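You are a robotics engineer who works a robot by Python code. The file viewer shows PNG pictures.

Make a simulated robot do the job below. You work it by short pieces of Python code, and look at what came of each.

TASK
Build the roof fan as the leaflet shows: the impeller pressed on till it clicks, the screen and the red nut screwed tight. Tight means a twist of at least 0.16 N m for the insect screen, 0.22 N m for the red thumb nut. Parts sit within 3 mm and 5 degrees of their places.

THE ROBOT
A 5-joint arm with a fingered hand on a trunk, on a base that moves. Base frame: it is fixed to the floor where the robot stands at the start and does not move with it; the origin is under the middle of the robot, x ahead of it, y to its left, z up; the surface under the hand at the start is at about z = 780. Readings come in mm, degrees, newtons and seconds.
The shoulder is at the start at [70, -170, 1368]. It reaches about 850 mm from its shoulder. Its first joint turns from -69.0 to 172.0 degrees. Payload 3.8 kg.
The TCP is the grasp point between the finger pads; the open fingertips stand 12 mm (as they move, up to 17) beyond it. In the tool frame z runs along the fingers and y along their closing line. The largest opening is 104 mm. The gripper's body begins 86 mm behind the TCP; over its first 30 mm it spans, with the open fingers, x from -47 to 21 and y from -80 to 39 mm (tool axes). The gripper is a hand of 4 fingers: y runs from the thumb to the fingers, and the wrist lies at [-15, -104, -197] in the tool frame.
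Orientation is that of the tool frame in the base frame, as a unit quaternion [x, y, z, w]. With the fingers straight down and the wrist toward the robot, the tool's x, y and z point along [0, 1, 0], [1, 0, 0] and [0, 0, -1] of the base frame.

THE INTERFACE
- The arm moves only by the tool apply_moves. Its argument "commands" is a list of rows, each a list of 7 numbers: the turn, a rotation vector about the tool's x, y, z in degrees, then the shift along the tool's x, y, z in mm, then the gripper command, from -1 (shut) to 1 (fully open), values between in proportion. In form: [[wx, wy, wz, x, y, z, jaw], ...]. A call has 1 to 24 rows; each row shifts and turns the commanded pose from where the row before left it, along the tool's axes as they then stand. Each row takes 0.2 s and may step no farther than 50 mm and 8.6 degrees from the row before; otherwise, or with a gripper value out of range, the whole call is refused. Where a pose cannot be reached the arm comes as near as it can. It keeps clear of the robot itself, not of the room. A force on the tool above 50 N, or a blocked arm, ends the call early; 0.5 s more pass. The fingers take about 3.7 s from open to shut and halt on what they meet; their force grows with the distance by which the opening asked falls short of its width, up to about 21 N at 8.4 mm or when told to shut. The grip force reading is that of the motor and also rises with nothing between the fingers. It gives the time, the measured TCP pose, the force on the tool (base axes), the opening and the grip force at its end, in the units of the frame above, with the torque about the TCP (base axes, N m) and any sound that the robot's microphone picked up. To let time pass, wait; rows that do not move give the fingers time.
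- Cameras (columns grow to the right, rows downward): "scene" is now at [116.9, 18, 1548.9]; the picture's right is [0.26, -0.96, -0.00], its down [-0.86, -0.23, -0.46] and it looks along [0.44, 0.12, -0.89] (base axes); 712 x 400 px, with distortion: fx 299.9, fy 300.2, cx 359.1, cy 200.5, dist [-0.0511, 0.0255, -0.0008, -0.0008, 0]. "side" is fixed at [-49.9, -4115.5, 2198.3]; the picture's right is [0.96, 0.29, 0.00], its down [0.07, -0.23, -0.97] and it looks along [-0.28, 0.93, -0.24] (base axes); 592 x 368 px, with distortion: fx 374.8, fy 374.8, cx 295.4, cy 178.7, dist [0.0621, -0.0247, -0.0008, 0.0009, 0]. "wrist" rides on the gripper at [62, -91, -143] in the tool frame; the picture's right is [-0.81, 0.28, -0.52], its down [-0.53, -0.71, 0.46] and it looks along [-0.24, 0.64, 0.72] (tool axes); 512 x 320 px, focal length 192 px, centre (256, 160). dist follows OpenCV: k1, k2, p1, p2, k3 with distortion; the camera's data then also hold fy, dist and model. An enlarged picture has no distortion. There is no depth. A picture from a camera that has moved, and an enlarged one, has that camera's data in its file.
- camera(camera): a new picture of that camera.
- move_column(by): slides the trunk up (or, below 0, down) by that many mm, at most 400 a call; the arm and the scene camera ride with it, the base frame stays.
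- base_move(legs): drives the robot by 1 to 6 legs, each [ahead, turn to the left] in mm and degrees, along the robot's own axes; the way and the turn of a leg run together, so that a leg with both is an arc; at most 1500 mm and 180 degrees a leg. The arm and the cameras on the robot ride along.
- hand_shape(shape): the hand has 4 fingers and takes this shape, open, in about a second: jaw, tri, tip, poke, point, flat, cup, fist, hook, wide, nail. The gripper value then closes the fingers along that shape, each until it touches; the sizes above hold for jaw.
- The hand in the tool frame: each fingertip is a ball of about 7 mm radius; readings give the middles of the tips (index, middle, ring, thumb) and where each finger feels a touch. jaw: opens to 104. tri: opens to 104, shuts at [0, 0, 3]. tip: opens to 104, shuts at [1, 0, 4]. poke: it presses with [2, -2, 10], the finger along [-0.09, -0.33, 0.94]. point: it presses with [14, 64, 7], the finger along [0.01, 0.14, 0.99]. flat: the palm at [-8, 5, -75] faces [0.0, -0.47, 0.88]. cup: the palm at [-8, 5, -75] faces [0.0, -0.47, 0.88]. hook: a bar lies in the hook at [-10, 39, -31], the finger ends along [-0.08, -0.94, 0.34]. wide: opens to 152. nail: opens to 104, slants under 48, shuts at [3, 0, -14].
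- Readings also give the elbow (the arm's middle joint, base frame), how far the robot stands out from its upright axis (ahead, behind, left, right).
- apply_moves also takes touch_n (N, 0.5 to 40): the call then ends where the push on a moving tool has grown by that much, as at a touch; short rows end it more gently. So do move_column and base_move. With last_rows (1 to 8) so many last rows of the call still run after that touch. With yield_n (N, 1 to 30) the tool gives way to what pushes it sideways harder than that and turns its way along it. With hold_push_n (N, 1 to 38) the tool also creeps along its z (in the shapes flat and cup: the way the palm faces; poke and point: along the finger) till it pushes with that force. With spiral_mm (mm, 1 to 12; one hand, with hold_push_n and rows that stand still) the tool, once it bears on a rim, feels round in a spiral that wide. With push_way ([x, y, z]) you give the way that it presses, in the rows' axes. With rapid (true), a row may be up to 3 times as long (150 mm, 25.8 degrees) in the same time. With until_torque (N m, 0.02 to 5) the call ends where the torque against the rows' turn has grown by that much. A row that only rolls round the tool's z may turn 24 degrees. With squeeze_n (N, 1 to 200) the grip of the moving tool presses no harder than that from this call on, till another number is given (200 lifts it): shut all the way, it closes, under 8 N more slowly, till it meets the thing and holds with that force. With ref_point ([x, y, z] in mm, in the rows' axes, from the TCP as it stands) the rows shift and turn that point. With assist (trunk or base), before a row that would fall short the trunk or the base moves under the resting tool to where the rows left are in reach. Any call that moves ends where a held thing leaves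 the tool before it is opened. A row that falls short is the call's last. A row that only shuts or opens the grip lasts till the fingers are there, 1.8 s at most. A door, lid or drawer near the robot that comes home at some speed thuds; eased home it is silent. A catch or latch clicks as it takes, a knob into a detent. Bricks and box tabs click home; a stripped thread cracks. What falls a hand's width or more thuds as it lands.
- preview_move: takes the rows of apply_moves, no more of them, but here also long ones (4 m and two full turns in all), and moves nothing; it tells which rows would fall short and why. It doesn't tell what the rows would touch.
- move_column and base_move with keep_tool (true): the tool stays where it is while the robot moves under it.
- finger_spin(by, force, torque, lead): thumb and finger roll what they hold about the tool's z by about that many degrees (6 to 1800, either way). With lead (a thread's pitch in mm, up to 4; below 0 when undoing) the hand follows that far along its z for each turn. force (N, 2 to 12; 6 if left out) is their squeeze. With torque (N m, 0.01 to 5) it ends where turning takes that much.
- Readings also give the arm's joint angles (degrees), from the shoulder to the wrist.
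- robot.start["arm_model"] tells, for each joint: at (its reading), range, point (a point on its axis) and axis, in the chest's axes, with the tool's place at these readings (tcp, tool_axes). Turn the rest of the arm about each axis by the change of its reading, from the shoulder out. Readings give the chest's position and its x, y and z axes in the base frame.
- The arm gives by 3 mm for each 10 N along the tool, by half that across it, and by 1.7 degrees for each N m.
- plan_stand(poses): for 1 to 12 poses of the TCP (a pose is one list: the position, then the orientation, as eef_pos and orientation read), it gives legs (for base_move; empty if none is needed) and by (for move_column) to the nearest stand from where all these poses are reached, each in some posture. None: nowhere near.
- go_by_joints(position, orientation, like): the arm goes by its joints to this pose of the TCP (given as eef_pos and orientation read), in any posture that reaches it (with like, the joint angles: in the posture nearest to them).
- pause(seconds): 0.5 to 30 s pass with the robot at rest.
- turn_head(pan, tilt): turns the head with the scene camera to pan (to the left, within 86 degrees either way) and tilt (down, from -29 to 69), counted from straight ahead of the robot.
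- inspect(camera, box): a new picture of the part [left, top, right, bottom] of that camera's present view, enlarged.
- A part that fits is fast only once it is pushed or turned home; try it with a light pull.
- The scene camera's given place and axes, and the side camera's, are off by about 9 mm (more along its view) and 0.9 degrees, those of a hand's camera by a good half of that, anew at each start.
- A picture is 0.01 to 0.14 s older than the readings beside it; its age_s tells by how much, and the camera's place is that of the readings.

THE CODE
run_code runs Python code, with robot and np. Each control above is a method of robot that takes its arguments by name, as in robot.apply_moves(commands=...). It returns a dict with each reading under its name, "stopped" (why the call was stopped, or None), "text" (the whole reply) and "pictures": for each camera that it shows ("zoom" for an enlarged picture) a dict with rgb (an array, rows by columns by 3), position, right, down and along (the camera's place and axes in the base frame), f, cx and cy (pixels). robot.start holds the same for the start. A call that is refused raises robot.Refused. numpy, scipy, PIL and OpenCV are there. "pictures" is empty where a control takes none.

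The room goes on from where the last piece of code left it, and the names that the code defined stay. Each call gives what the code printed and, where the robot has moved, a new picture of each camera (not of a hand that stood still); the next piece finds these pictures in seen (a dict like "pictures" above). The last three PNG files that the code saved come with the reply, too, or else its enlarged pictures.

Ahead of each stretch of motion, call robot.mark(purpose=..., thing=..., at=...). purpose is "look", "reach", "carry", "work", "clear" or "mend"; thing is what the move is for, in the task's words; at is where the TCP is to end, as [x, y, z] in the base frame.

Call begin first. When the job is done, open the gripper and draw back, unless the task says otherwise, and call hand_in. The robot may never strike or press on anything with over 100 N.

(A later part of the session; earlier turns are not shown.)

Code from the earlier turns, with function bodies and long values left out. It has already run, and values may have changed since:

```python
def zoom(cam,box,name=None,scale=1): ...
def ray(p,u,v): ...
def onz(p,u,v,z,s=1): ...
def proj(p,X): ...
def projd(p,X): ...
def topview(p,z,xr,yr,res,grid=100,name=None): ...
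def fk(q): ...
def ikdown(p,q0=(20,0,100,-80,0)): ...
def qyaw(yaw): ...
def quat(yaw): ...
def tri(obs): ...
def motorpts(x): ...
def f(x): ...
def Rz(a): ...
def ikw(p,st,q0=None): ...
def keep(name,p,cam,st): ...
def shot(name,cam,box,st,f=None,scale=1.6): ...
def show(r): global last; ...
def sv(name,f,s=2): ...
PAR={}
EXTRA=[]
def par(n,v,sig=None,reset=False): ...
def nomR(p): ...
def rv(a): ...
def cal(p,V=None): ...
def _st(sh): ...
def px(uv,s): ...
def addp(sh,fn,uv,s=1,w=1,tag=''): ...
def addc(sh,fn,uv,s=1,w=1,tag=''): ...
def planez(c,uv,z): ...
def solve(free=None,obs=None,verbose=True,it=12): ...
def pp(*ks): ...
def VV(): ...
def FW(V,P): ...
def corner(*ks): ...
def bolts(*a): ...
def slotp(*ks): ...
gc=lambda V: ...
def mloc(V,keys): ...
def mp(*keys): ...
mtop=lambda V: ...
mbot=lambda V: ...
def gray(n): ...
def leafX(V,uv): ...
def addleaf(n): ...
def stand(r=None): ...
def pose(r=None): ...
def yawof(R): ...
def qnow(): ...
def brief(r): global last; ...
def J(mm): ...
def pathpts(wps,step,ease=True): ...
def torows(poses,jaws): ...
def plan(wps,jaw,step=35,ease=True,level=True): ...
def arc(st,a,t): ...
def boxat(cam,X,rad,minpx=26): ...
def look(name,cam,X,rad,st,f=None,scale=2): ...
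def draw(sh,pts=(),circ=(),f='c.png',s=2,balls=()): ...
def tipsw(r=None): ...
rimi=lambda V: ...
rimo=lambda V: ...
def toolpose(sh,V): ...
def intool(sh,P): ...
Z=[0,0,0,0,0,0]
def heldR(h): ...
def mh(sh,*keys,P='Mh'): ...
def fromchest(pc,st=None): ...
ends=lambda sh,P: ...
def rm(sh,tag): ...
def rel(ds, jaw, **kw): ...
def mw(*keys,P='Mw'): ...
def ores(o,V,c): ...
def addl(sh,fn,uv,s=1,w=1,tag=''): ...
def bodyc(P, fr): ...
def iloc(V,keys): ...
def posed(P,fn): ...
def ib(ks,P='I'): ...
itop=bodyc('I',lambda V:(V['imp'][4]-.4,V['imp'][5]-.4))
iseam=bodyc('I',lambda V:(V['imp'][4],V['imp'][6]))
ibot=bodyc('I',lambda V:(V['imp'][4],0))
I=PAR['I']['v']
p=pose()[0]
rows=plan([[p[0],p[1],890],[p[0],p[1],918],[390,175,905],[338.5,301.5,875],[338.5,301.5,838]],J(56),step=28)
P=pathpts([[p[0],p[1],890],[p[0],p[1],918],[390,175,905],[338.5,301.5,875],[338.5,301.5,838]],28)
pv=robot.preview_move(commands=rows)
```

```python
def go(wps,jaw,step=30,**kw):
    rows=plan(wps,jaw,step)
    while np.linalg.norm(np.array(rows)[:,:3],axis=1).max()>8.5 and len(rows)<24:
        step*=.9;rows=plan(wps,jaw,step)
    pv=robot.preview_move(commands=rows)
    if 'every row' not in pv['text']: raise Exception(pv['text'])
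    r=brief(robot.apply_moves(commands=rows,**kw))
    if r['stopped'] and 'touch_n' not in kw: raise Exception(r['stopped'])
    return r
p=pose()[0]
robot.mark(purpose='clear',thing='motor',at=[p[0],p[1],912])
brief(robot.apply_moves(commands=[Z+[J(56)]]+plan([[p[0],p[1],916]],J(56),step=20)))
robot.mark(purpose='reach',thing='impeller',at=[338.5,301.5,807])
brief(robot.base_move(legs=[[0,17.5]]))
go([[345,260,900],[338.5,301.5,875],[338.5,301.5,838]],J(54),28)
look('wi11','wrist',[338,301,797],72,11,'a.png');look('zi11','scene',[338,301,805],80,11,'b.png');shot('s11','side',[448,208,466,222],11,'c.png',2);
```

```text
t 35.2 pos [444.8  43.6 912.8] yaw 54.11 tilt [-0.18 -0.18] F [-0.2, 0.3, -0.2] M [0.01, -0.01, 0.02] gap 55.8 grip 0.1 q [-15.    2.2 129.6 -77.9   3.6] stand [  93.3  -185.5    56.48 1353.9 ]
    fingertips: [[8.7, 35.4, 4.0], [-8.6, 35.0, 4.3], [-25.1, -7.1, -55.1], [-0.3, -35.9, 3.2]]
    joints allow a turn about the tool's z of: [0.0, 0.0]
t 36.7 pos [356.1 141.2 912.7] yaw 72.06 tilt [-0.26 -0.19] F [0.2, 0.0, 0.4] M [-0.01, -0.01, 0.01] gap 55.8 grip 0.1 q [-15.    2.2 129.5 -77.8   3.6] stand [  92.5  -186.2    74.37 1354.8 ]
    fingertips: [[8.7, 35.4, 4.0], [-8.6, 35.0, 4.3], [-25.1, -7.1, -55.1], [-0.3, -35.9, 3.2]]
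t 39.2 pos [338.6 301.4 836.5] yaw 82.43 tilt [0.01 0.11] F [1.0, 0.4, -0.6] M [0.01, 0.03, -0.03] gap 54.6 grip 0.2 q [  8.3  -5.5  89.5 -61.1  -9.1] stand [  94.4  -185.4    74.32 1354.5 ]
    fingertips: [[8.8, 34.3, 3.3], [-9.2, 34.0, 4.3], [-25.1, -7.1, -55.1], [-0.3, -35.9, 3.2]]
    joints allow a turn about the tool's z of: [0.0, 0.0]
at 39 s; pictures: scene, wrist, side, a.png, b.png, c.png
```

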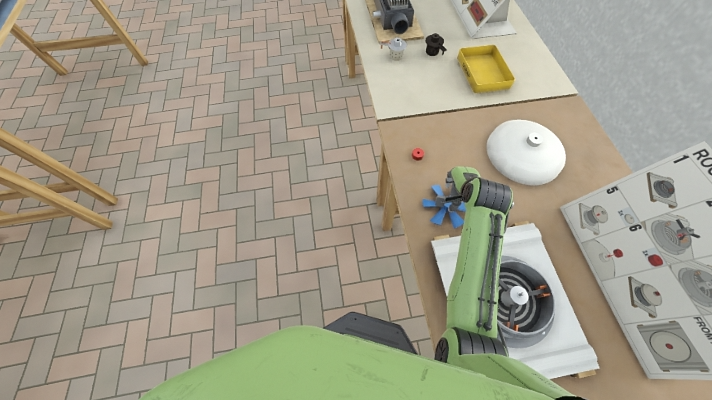

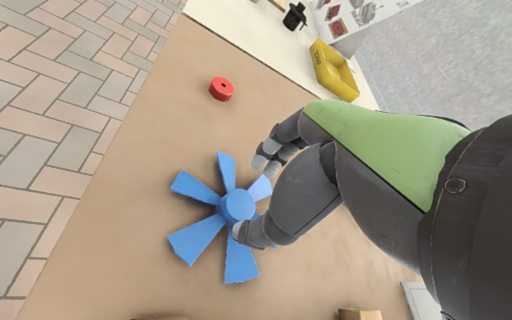

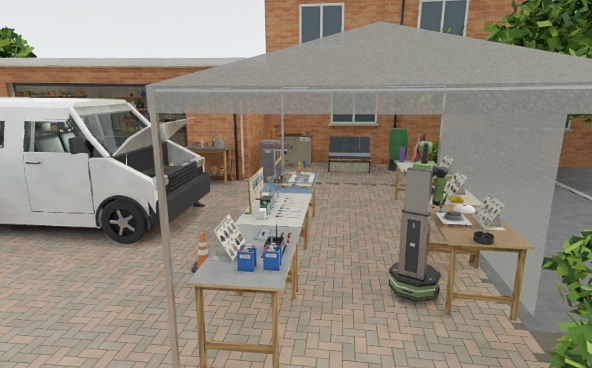

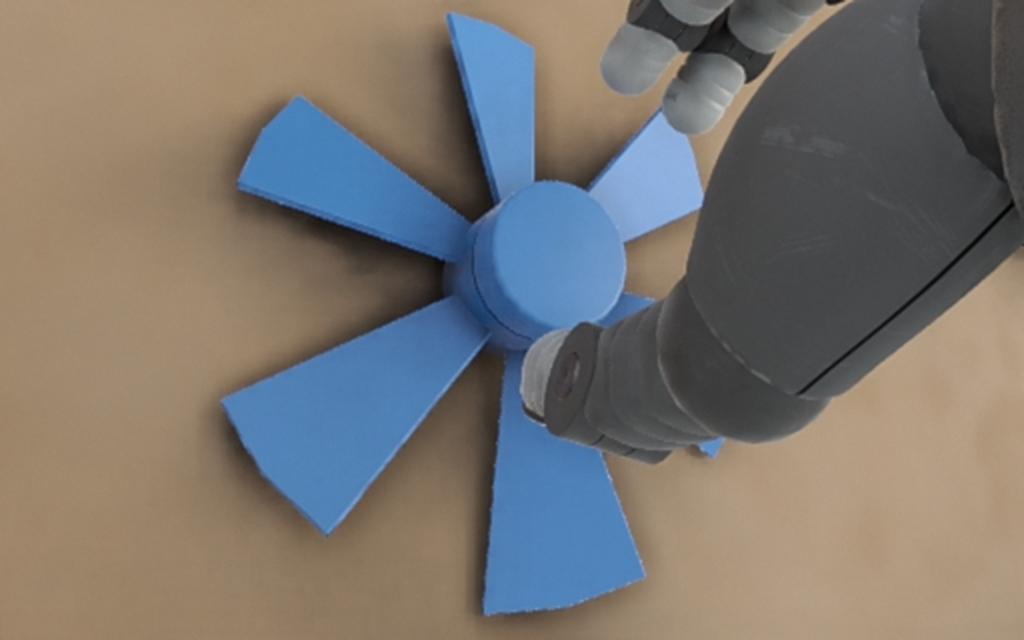

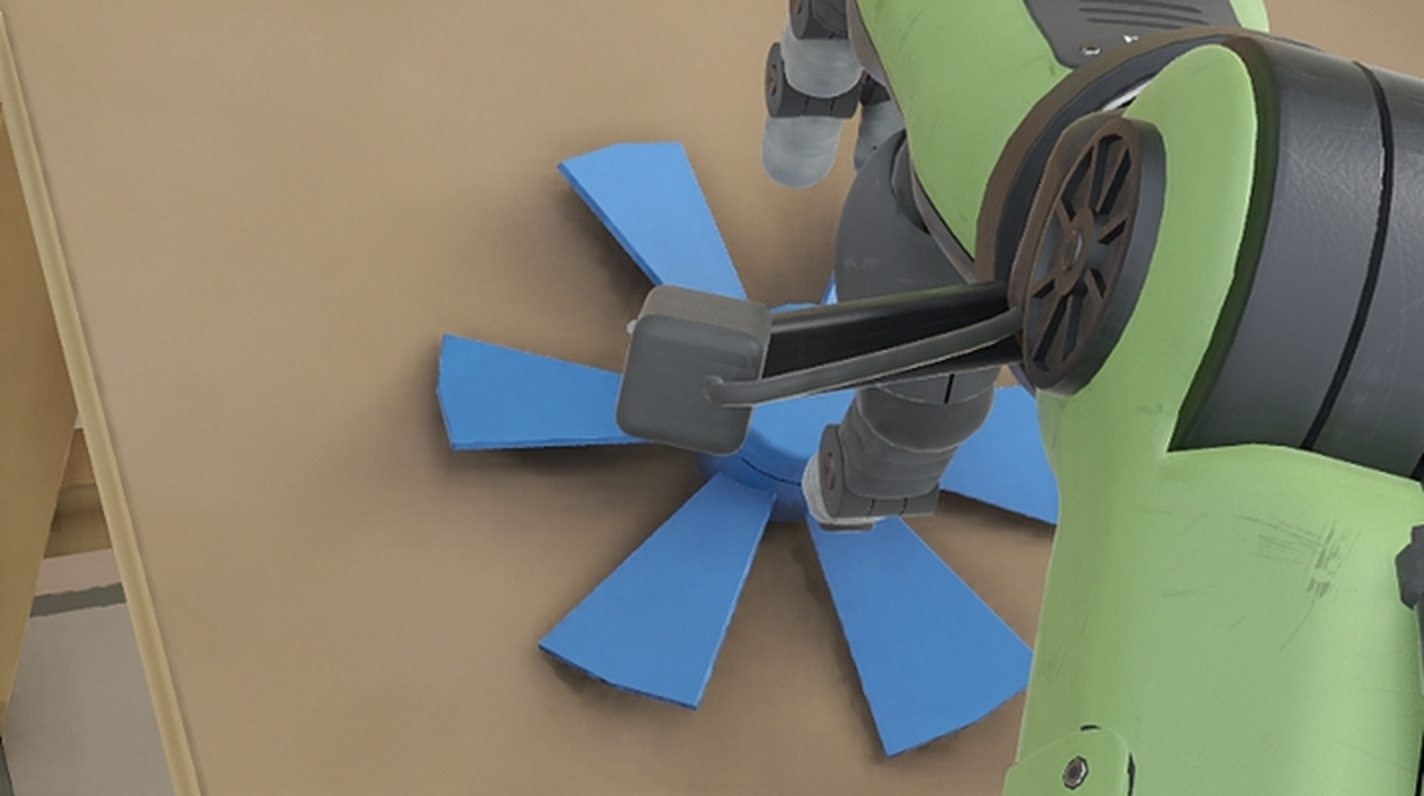

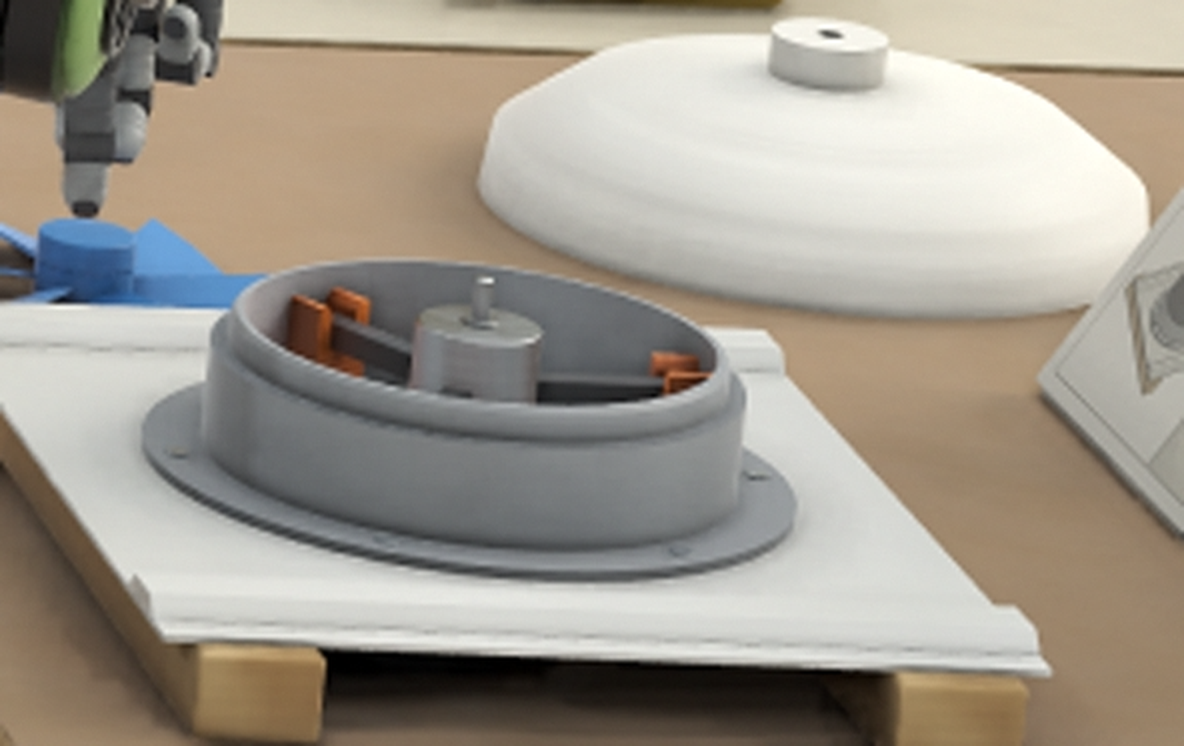

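```python
addp('wi11',ib([2,3,4,5]),[(450,13),(535,48),(238,183),(301,95),(326,533),(220,400),(646,576),(483,615)],2,.7,'i')
addl('wi11',itop,[(552,180),(627,263),(605,211),(612,308),(512,196)],2,.5,'it');addl('wi11',iseam,[(473,265),(495,318)],2,.5,'is');addl('wi11',ibot,[(444,282)],2,.3,'ib')
addp('zi11',ib([2,3,4]),[(560,163),(682,142),(452,445),(443,334),(697,706),(538,645)],2,.6,'i')
look('zl11','scene',[[690,290,785],[730,-123,785],[800,300,1047]],10,11);addleaf('zl11')
solve(verbose=1.1);pp('I','imp','F','tz','mt_wrist','mr_wrist','nt_wrist11')
t,R=toolpose('wi11',VV());print(t,PAR['I']['v'][:3]-t)
look('zm11','scene',[444,45,850],100,11,'a.png');look('wn11','wrist',[272,470,790],28,11,'b.png');look('zn11','scene',[272,470,790],35,11,'c.png');look('zh11','scene',[600,485,800],135,11);
```

```text
zl11 45
wm1/mb:1.2 wb9/mw:1.5 wi11/ib:1.2
I [338.42 300.97 780.99  -6.9    0.03   0.01] +- [0.91 0.9  1.15 0.12 0.09 0.09]
imp [65.89 15.51 15.98  2.49 17.26 27.89 17.8 ] +- [0.16 0.09 0.93 0.94 0.2  0.96 1.  ]
F [443.71  45.01 813.82   9.63] +- [0.65 0.53 1.34 0.1 ]
tz [780.96] +- [1.14]
mt_wrist [-0.28  1.62  1.95] +- [0.66 0.66 0.91]
mr_wrist [-0.04  0.49 -0.13] +- [0.1  0.1  0.09]
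nt_wrist11 [0.15 0.42 0.39] +- [0.62 0.62 0.63]
[338.72 302.04 837.01] [ -0.3   -1.07 -56.02]
at 39 s; pictures: a.png, b.png, c.png
```

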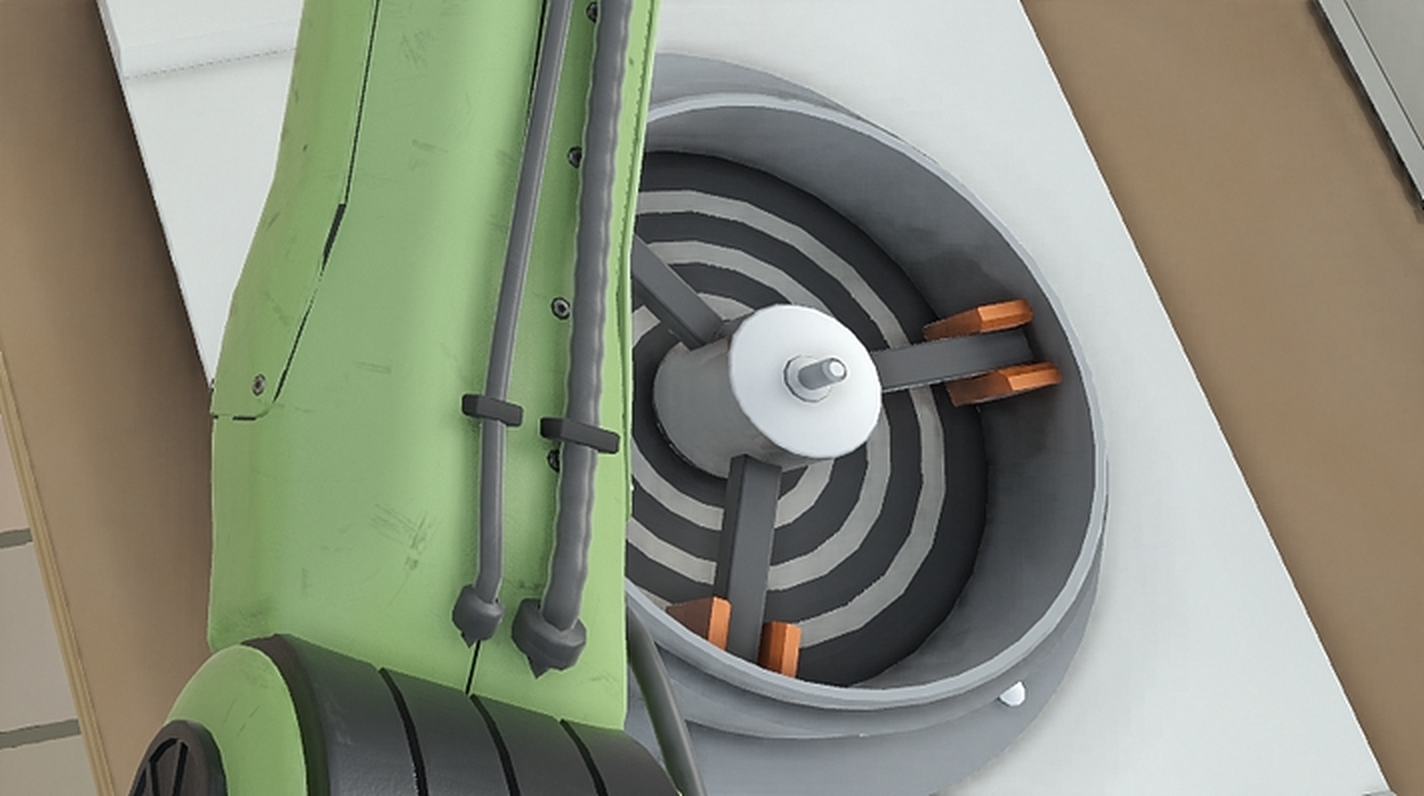

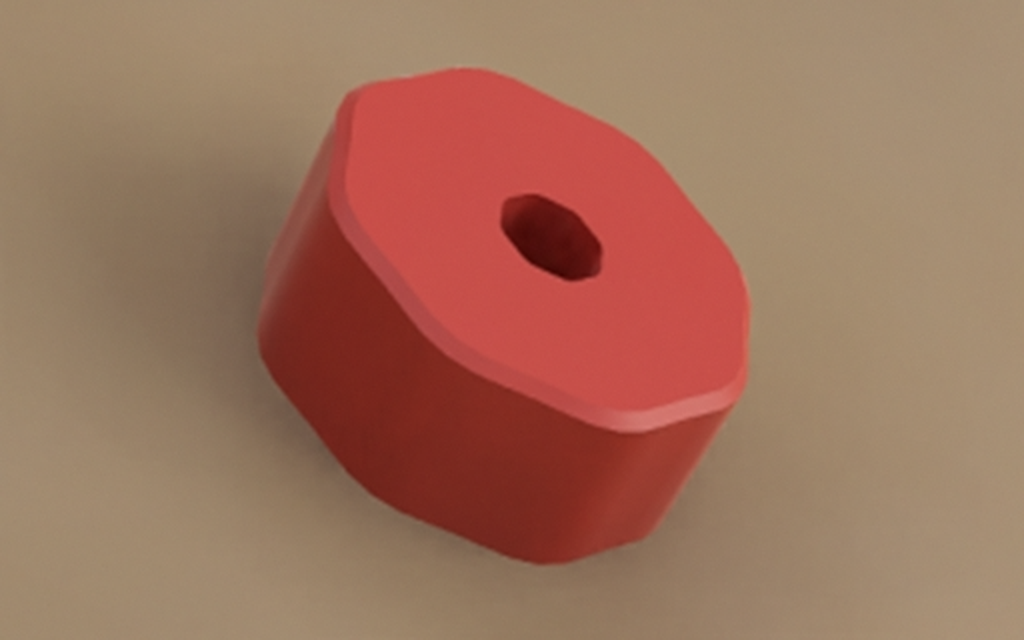

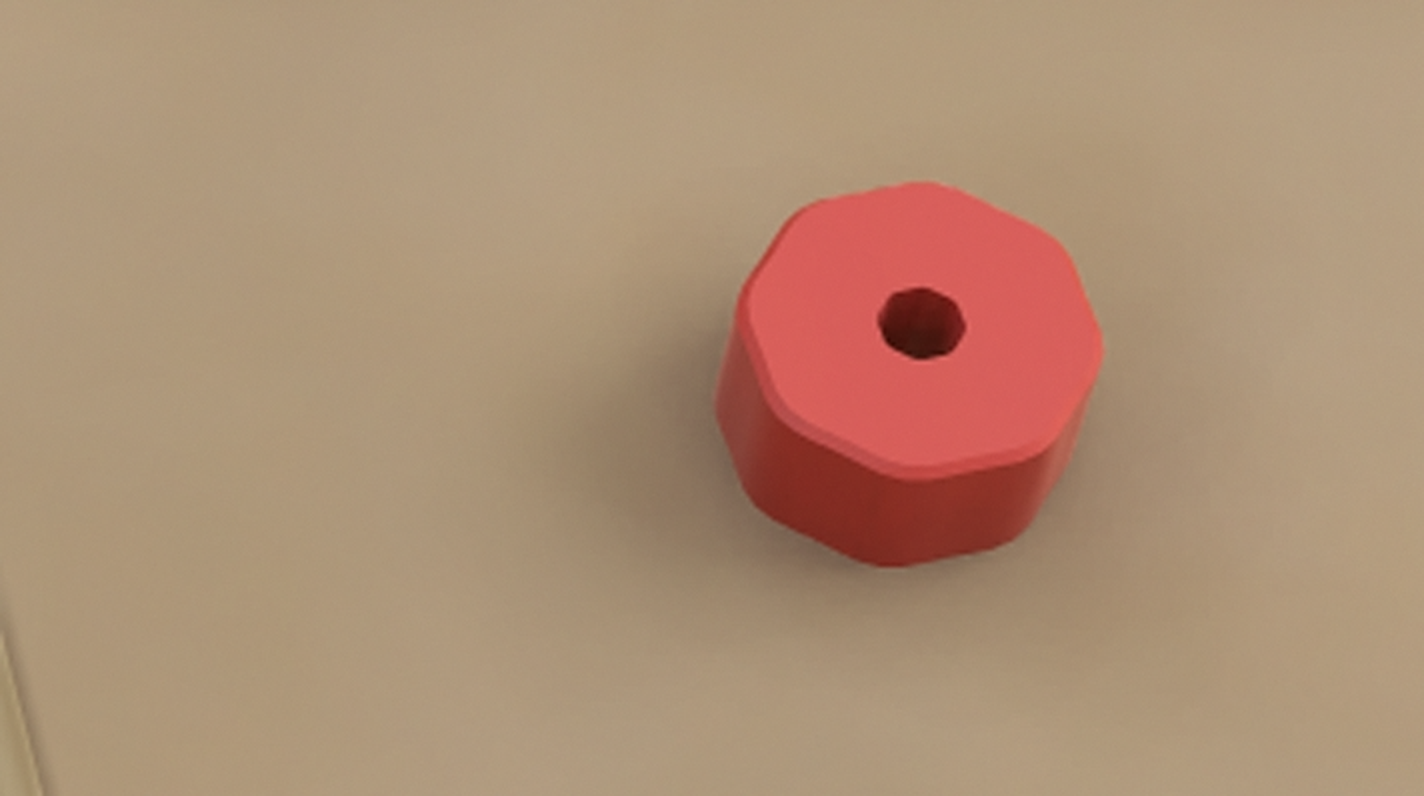

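```python
addp('zm11',slotp((0,1,0),(0,-1,0),(0,1,1),(0,-1,1),(240,-1,1),(240,1,1)),[(922,329),(954,406),(978,307),(1011,392),(713,597),(802,626)],2,.7,'sl')
addc('zm11',rimi,[(730,104),(1094,470),(870,687),(960,196),(1020,635)],2,.5,'ri')
par('shaft',[443.7,45]);shtop=lambda V:[[*V['shaft'],V['F'][2]+V['slot'][5]-V['mot'][2]+V['mot'][5]]]
addp('zm11',shtop,[(837,371)],2,1,'shaft')
par('N',[272,470,800]);ntop=lambda V:[V['N']]
addp('wn11',ntop,[(551,238)],2,.7,'n');addp('zn11',ntop,[(922,323)],2,.7,'n');addp('zn0',ntop,[(504,302)],1.6,.7,'n')
solve(verbose=1.1);pp('shaft','F','N');print(shtop(VV()))
t,R=toolpose('wi11',VV());d=PAR['I']['v'][:3]+[0,0,25.5]-t;print(d)
p=pose()[0]
go([p+[d[0],d[1],d[2]/2],p+d],J(50),12)
brief(robot.apply_moves(commands=[Z+[-1],Z+[-1]],squeeze_n=18))
look('wi12','wrist',[338,301,797],72,12,'a.png');
```

```text
wm1/mb:1.2 wb9/mw:1.5 wi11/ib:1.3
shaft [443.83  44.81] +- [0.92 0.74]
F [443.7   45.02 813.85   9.63] +- [0.65 0.53 1.34 0.1 ]
N [272.97 471.91 796.59] +- [1.18 1.42 1.63]
[[np.float64(443.8254987675236), np.float64(44.807140323727594), np.float64(885.3928932977085)]]
[ -0.35  -1.03 -30.56]
t 40.4 pos [338.9 299.7 807. ] yaw 81.85 tilt [ 0.23 -0.02] F [0.6, 0.2, -0.5] M [-0.01, 0.01, -0.01] gap 49.9 grip 0.1 q [  8.2  -5.1  83.6 -55.   -8.6] stand [  94.5  -185.5    74.32 1354.5 ]
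    fingertips: [[8.6, 32.9, 3.7], [-9.1, 32.0, 4.3], [-25.1, -7.1, -55.1], [-0.6, -32.9, 3.6]]
    joints allow a turn about the tool's z of: [0.0, 0.0]
t 42.3 pos [339.  299.4 806.6] yaw 81.85 tilt [ 0.23 -0.02] F [-0.1, 0.1, -0.1] M [-0.01, 0.03, -0.02] gap 26.4 grip 17.8 q [  8.1  -5.1  83.6 -55.   -8.6] stand [  94.5  -185.5    74.32 1354.5 ]
    mean force: [0.08, 0.03, 0.09]
    fingertips: [[7.9, 18.8, 4.1], [-9.5, 18.7, 4.0], [-25.0, -6.1, -62.1], [0.6, -22.0, 3.1]]
    touch: [[6.1, 14.5, 3.8], [-6.8, 15.6, 4.6], -, [0.8, -17.7, 3.6]]
    joints allow a turn about the tool's z of: [0.0, 0.0]
at 42 s; pictures: scene, wrist, side, a.png
```

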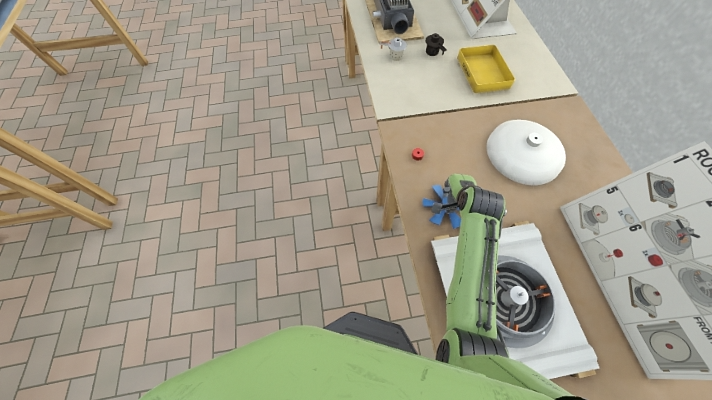

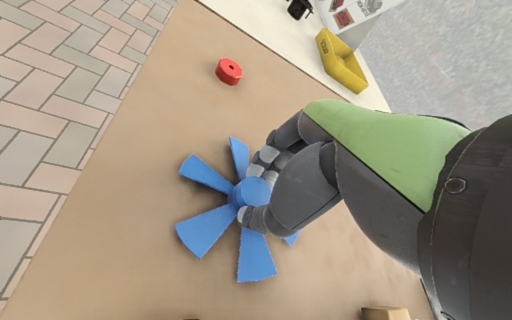

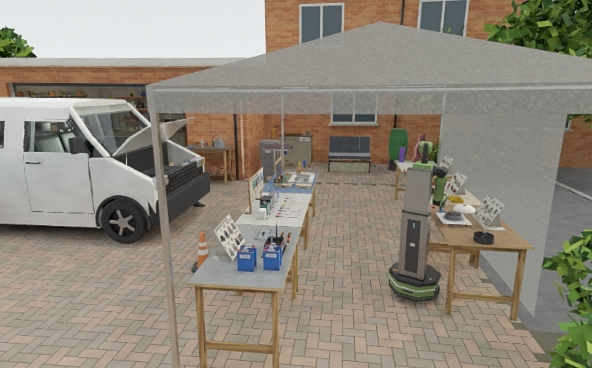

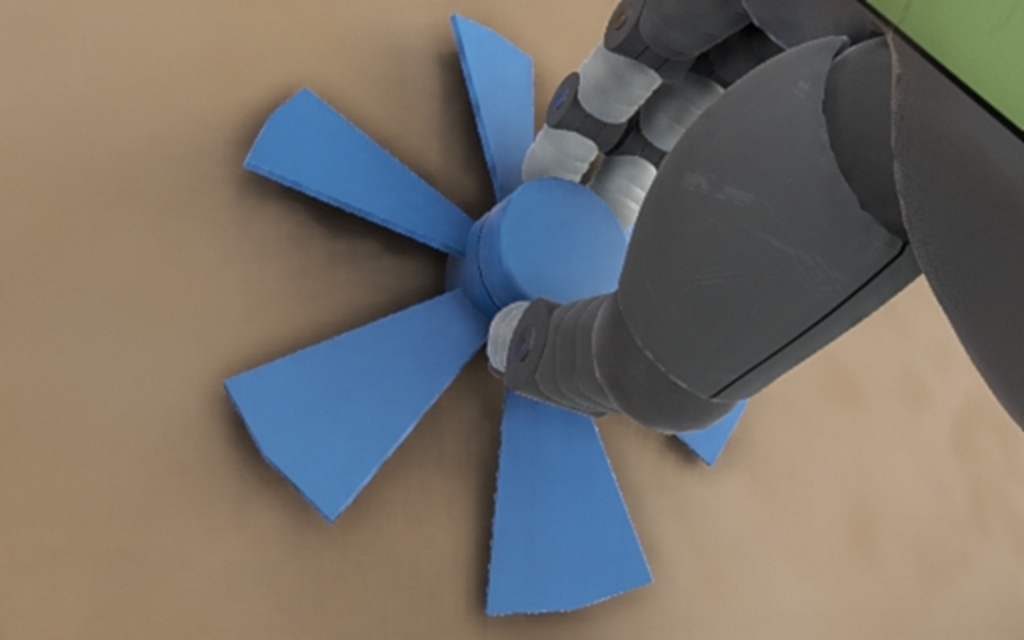

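```python
for z in (935,920,895): print(ikw([443.8,45,z],stand())[:3])
robot.mark(purpose='carry',thing='impeller',at=[443.8,45,897])
p=pose()[0]
go([[p[0],p[1],880],[385,190,932],[443.8,45,934],[443.8,45,921]],-1,26)
look('wi13','wrist',[[444,45,905],[444,45,840]],85,13,'a.png');look('zi13','scene',[[444,45,905],[444,45,820]],105,13,'b.png');shot('s13','side',[448,207,466,221],13,'c.png',2);
```

```text
(array([-29.35,  30.93, 139.63, -79.67,  48.13]), np.float64(0.00799489346939195), np.float64(48.98426386585468))
(array([-30.36,  30.24, 136.99, -75.32,  46.24]), np.float64(0.007994893469387462), np.float64(50.9082706810609))
(array([-31.36,  28.65, 132.4 , -68.71,  42.89]), np.float64(0.00799489346938743), np.float64(53.62470592960152))
t 46.7 pos [444.3  46.3 919.8] yaw 50.59 tilt [ 0.07 -0.15] F [0.6, -0.1, -0.5] M [0.01, 0.0, 0.01] gap 26.2 grip 18.0 q [-29.8  30.  136.9 -75.9  46.1] stand [  94.5  -185.6    74.32 1354.5 ]
    fingertips: [[7.9, 18.8, 4.1], [-9.5, 18.7, 4.0], [-24.8, -5.6, -65.3], [0.8, -21.3, 3.3]]
    touch: [[5.7, 14.6, 4.1], [-7.4, 15.4, 3.8], -, [-0.1, -17.7, 3.2]]
    joints allow a turn about the tool's z of: [0.0, 0.0]
at 47 s; pictures: scene, wrist, side, a.png, b.png, c.png
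```

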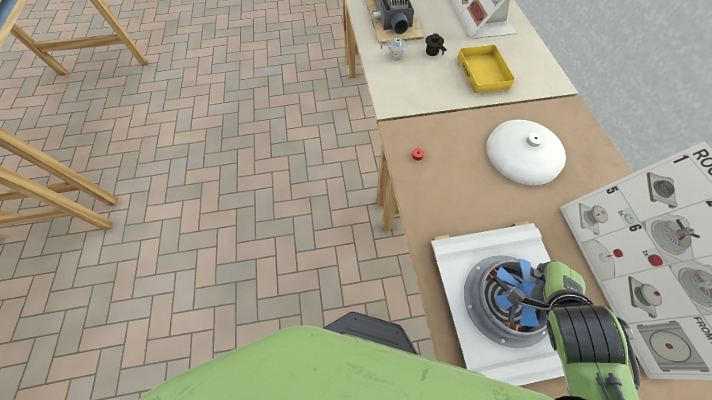

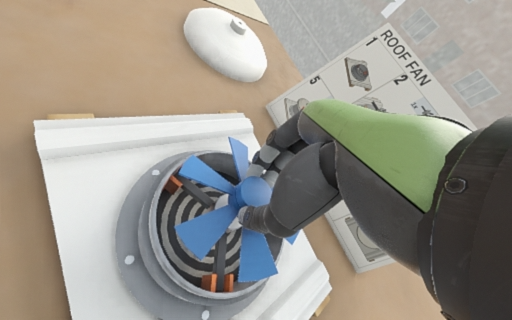

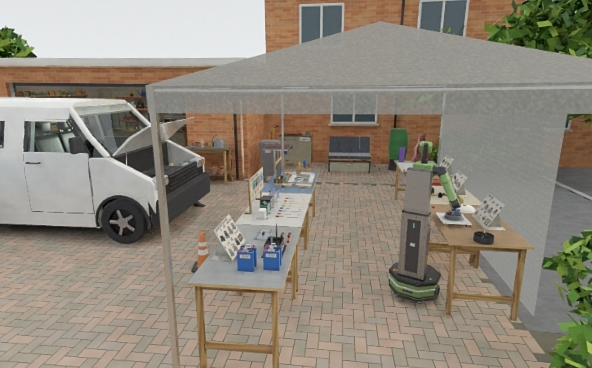

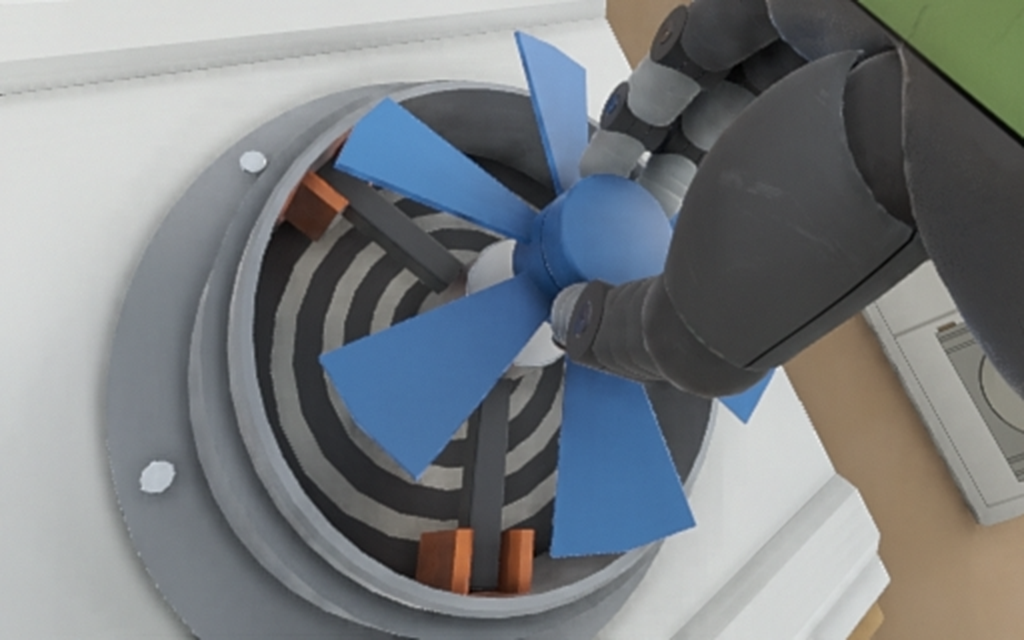

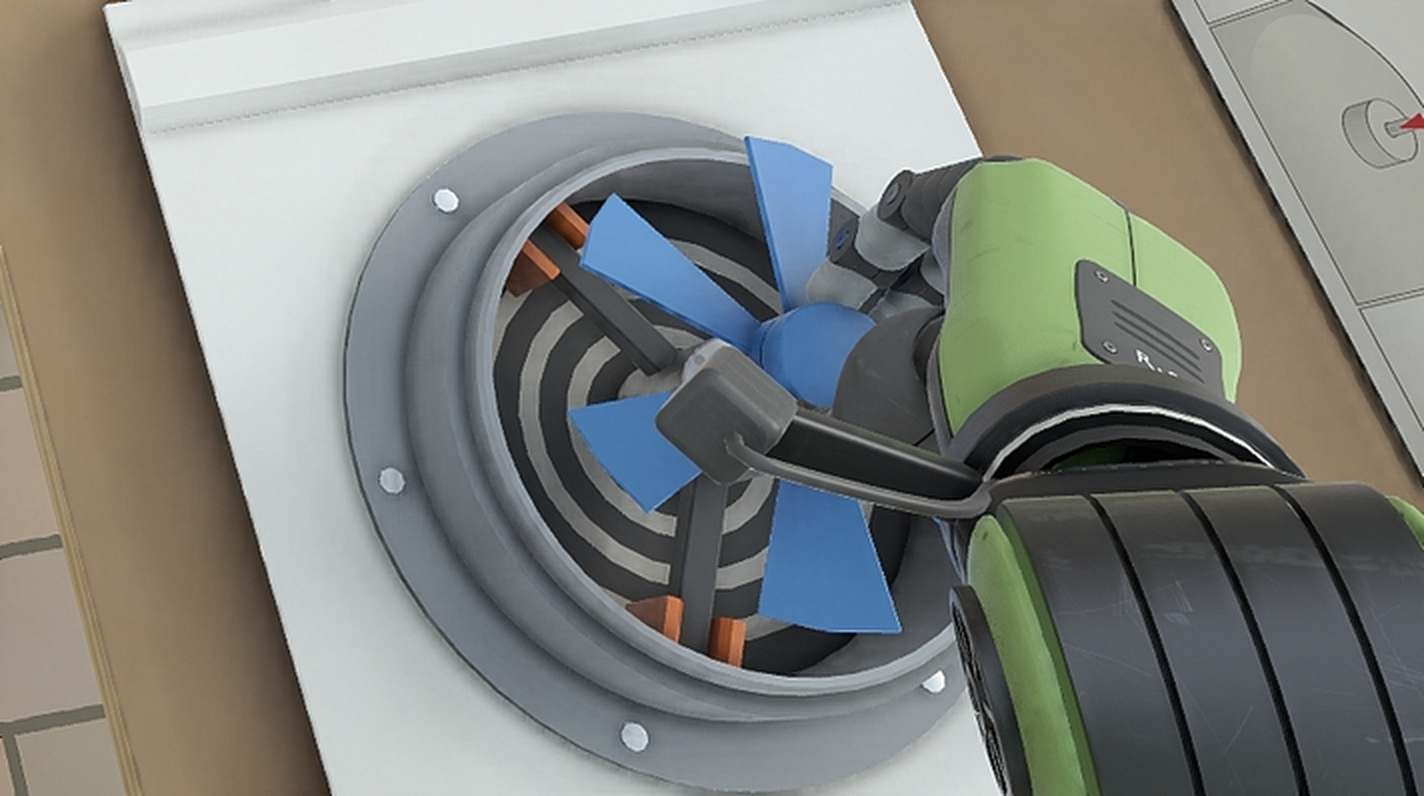

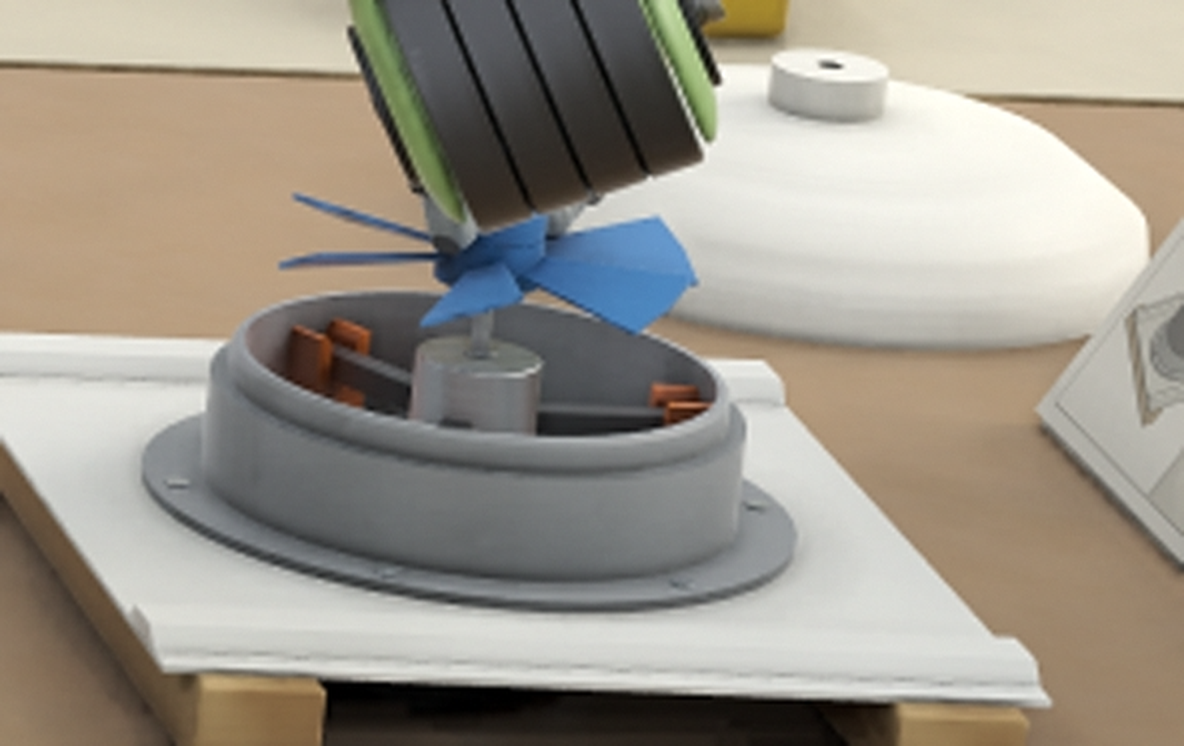

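```python
addp('wi13',bolts(120,180),[(253,161),(157,476)],2,tag='bo')
addp('wi13',slotp((120,1,0),(240,-1,1),(240,1,1),(240,-1,0)),[(314,241),(456,529),(533,530),(421,534)],2,tag='sl')
addc('wi13',rimi,[(252,320),(500,597),(465,89),(340,525),(708,430)],2,.4,'ri')
addp('zi13',bolts(120,180,240),[(445,200),(392,480),(635,737)],2,tag='bo');addp('zi13',slotp((240,-1,1),(240,1,1)),[(666,594),(746,621)],2,tag='sl')
par('I2',[444,46,894,-38,0,0],reset=True)
addp('wi13',ib([2,3,4,5],'I2'),[(518,31),(585,69),(335,163),(388,97),(416,477),(319,356),(696,526),(551,557)],2,.8,'i2')
addp('wi13',posed('I2',lambda V:iloc(V,[(0,-1)])),[(745,421)],2,.8,'i2')
addp('zi13',ib([2,3,4,5],'I2'),[(748,136),(832,165),(581,263),(613,193),(649,511),(568,411),(901,631),(759,615)],2,.7,'i2')
addl('wi13',bodyc('I2',lambda V:(V['imp'][4]-.4,V['imp'][5]-.4)),[(605,174),(645,190),(575,185)],2,.5,'it');addl('wi13',bodyc('I2',lambda V:(V['imp'][4],V['imp'][6])),[(541,240),(552,280)],2,.5,'is')
addc('wi13',lambda V:(*V['shaft'],V['F'][2]+V['slot'][5]-V['mot'][2]+V['mot'][4],V['mot'][6]),[(467,285),(490,247),(535,366)],2,.5,'mt')
look('zl13','scene',[[690,290,785],[730,-123,785],[800,300,1047]],10,13);addleaf('zl13')
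solve(verbose=1.0);pp('I2','shaft','F','nt_wrist13');V=VV()
print(toolpose('wi13',V)[0],V['shaft']-V['I2'][:2],V['I2'][2]-shtop(V)[0][2])
```

```text
zl13 45
wb0/g:1.0 wm1/mb:1.2 wm7/ri:1.1 wb9/mw:1.5 zc9/sl:1.0 wi11/ib:1.3 wi13/ri:1.6 wi13/i2:1.0
I2 [443.78  47.17 895.35 -39.79  -0.36  -0.34] +- [0.77 0.57 1.43 0.23 0.43 0.55]
shaft [443.87  45.06] +- [0.88 0.68]
F [443.69  45.14 813.9    9.62] +- [0.64 0.52 1.33 0.1 ]
nt_wrist13 [-0.07 -0.85 -0.1 ] +- [0.53 0.51 0.59]
[444.22  45.18 919.64] [ 0.09 -2.11] 9.936663329541261
at 47 s; pictures: 185_zoom.png
```

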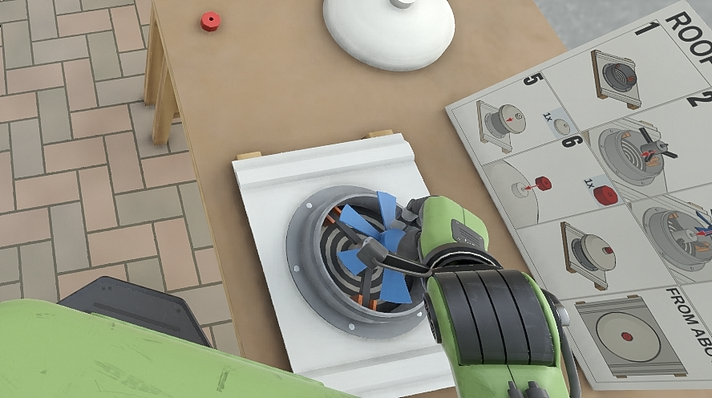

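```python
rows=rel([[.1,-1.6,-3],[0,-.5,-3]]+[[0,0,-1.8]]*11,-1)
brief(robot.apply_moves(commands=rows,touch_n=4))
look('wi14','wrist',[[444,45,895],[444,45,840]],85,14,'a.png');shot('s14','side',[448,207,466,221],14,'c.png',2);
```

```text
t 49.6 pos [443.9  45.  896.3] yaw 53.38 tilt [0.04 0.11] F [-0.2, -1.7, 2.5] M [-0.01, 0.01, 0.02] gap 26.2 grip 18.2 q [-31.4  29.1 132.7 -69.   43.4] stand [  94.4  -185.8    74.32 1354.6 ]
    fingertips: [[7.9, 18.8, 4.1], [-8.5, 18.8, 2.4], [-24.8, -5.6, -65.3], [0.8, -21.3, 3.3]]
    touch: [[5.8, 14.8, 4.6], [-7.2, 15.1, 3.5], -, [-0.1, -16.4, 2.7]]
    joints allow a turn about the tool's z of: [0.0, 0.0]
at 50 s; pictures: scene, wrist, side, a.png, c.png
```

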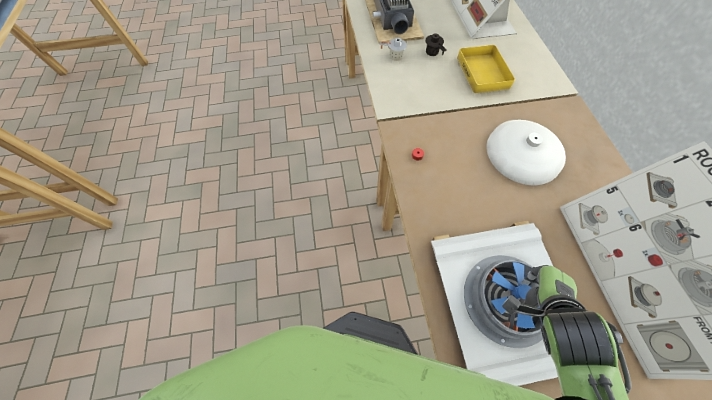

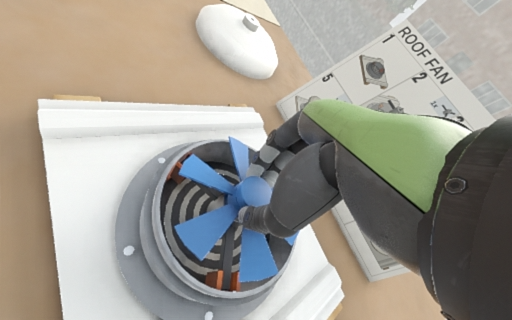

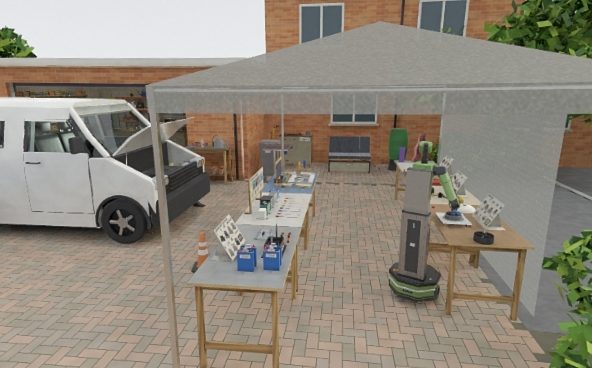

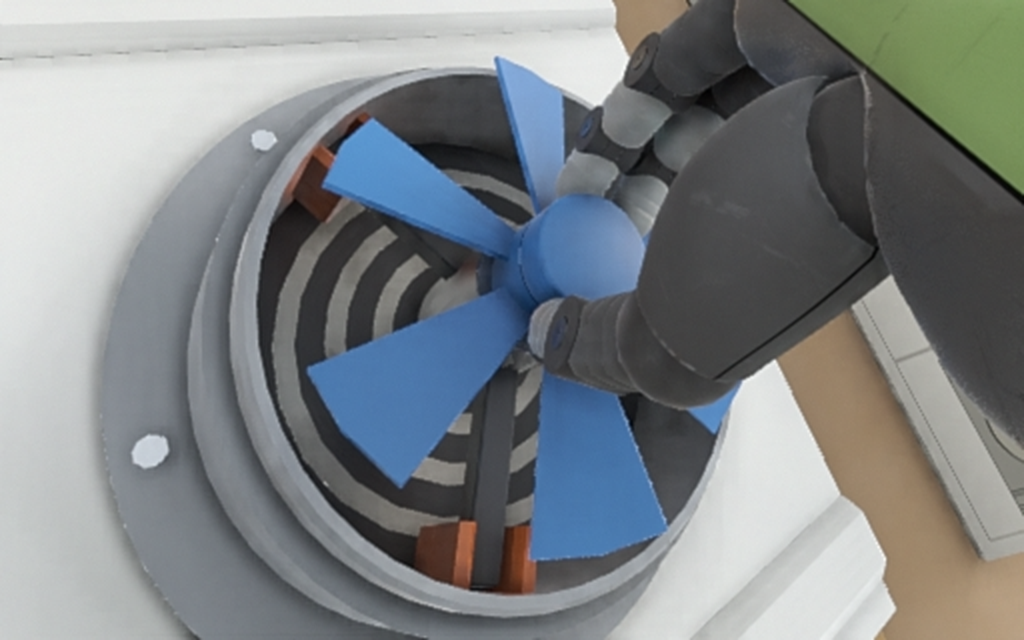

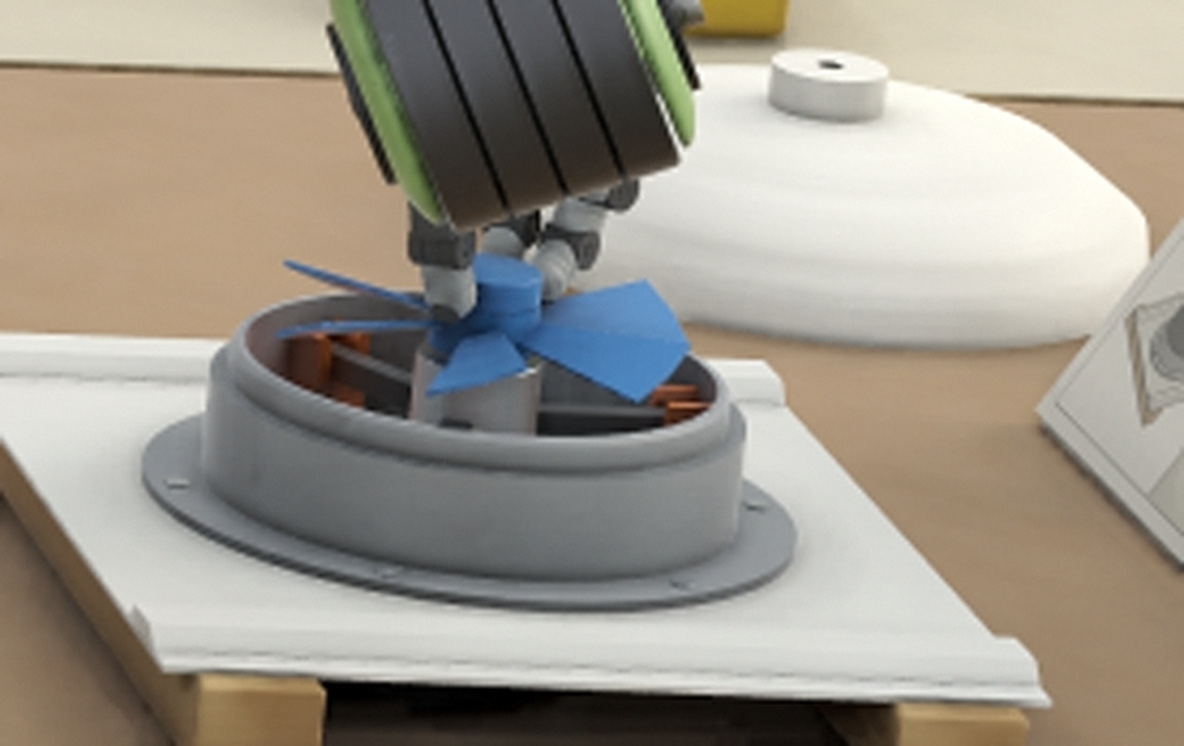

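```python
robot.mark(purpose='work',thing='impeller',at=[443.9,45,893])
rows=rel([[0,-.2,-1]]+[[0,0,-1]]*6,-1)
rows=[[0,0,0]+r[3:] for r in rows]+[Z+[-1]]*2
brief(robot.apply_moves(commands=rows,touch_n=20))
look('wi15','wrist',[[444,45,895],[444,45,840]],85,15,'a.png');shot('s15','side',[448,207,466,221],15,'c.png',2);
```

```text
t 51.6 pos [443.8  44.1 895.8] yaw 53.53 tilt [0.22 0.29] F [1.0, -2.0, 14.8] M [0.0, -0.04, -0.11] gap 25.6 grip 18.0 q [-31.4  29.  132.1 -68.2  43.4] stand [  93.8  -186.9    74.31 1354.7 ]
    mean force: [1.11, -2.63, 14.67]
    fingertips: [[9.4, 19.1, 3.6], [-8.6, 18.7, 4.6], [-25.0, -3.4, -66.0], [0.8, -21.3, 3.3]]
    touch: [[7.3, 14.8, 4.3], [-6.3, 15.6, 4.2], -, [0.3, -16.6, 3.0]]
    joints allow a turn about the tool's z of: [0.0, 0.0]
    heard: snap
at 52 s; pictures: scene, wrist, side, a.png, c.png
```

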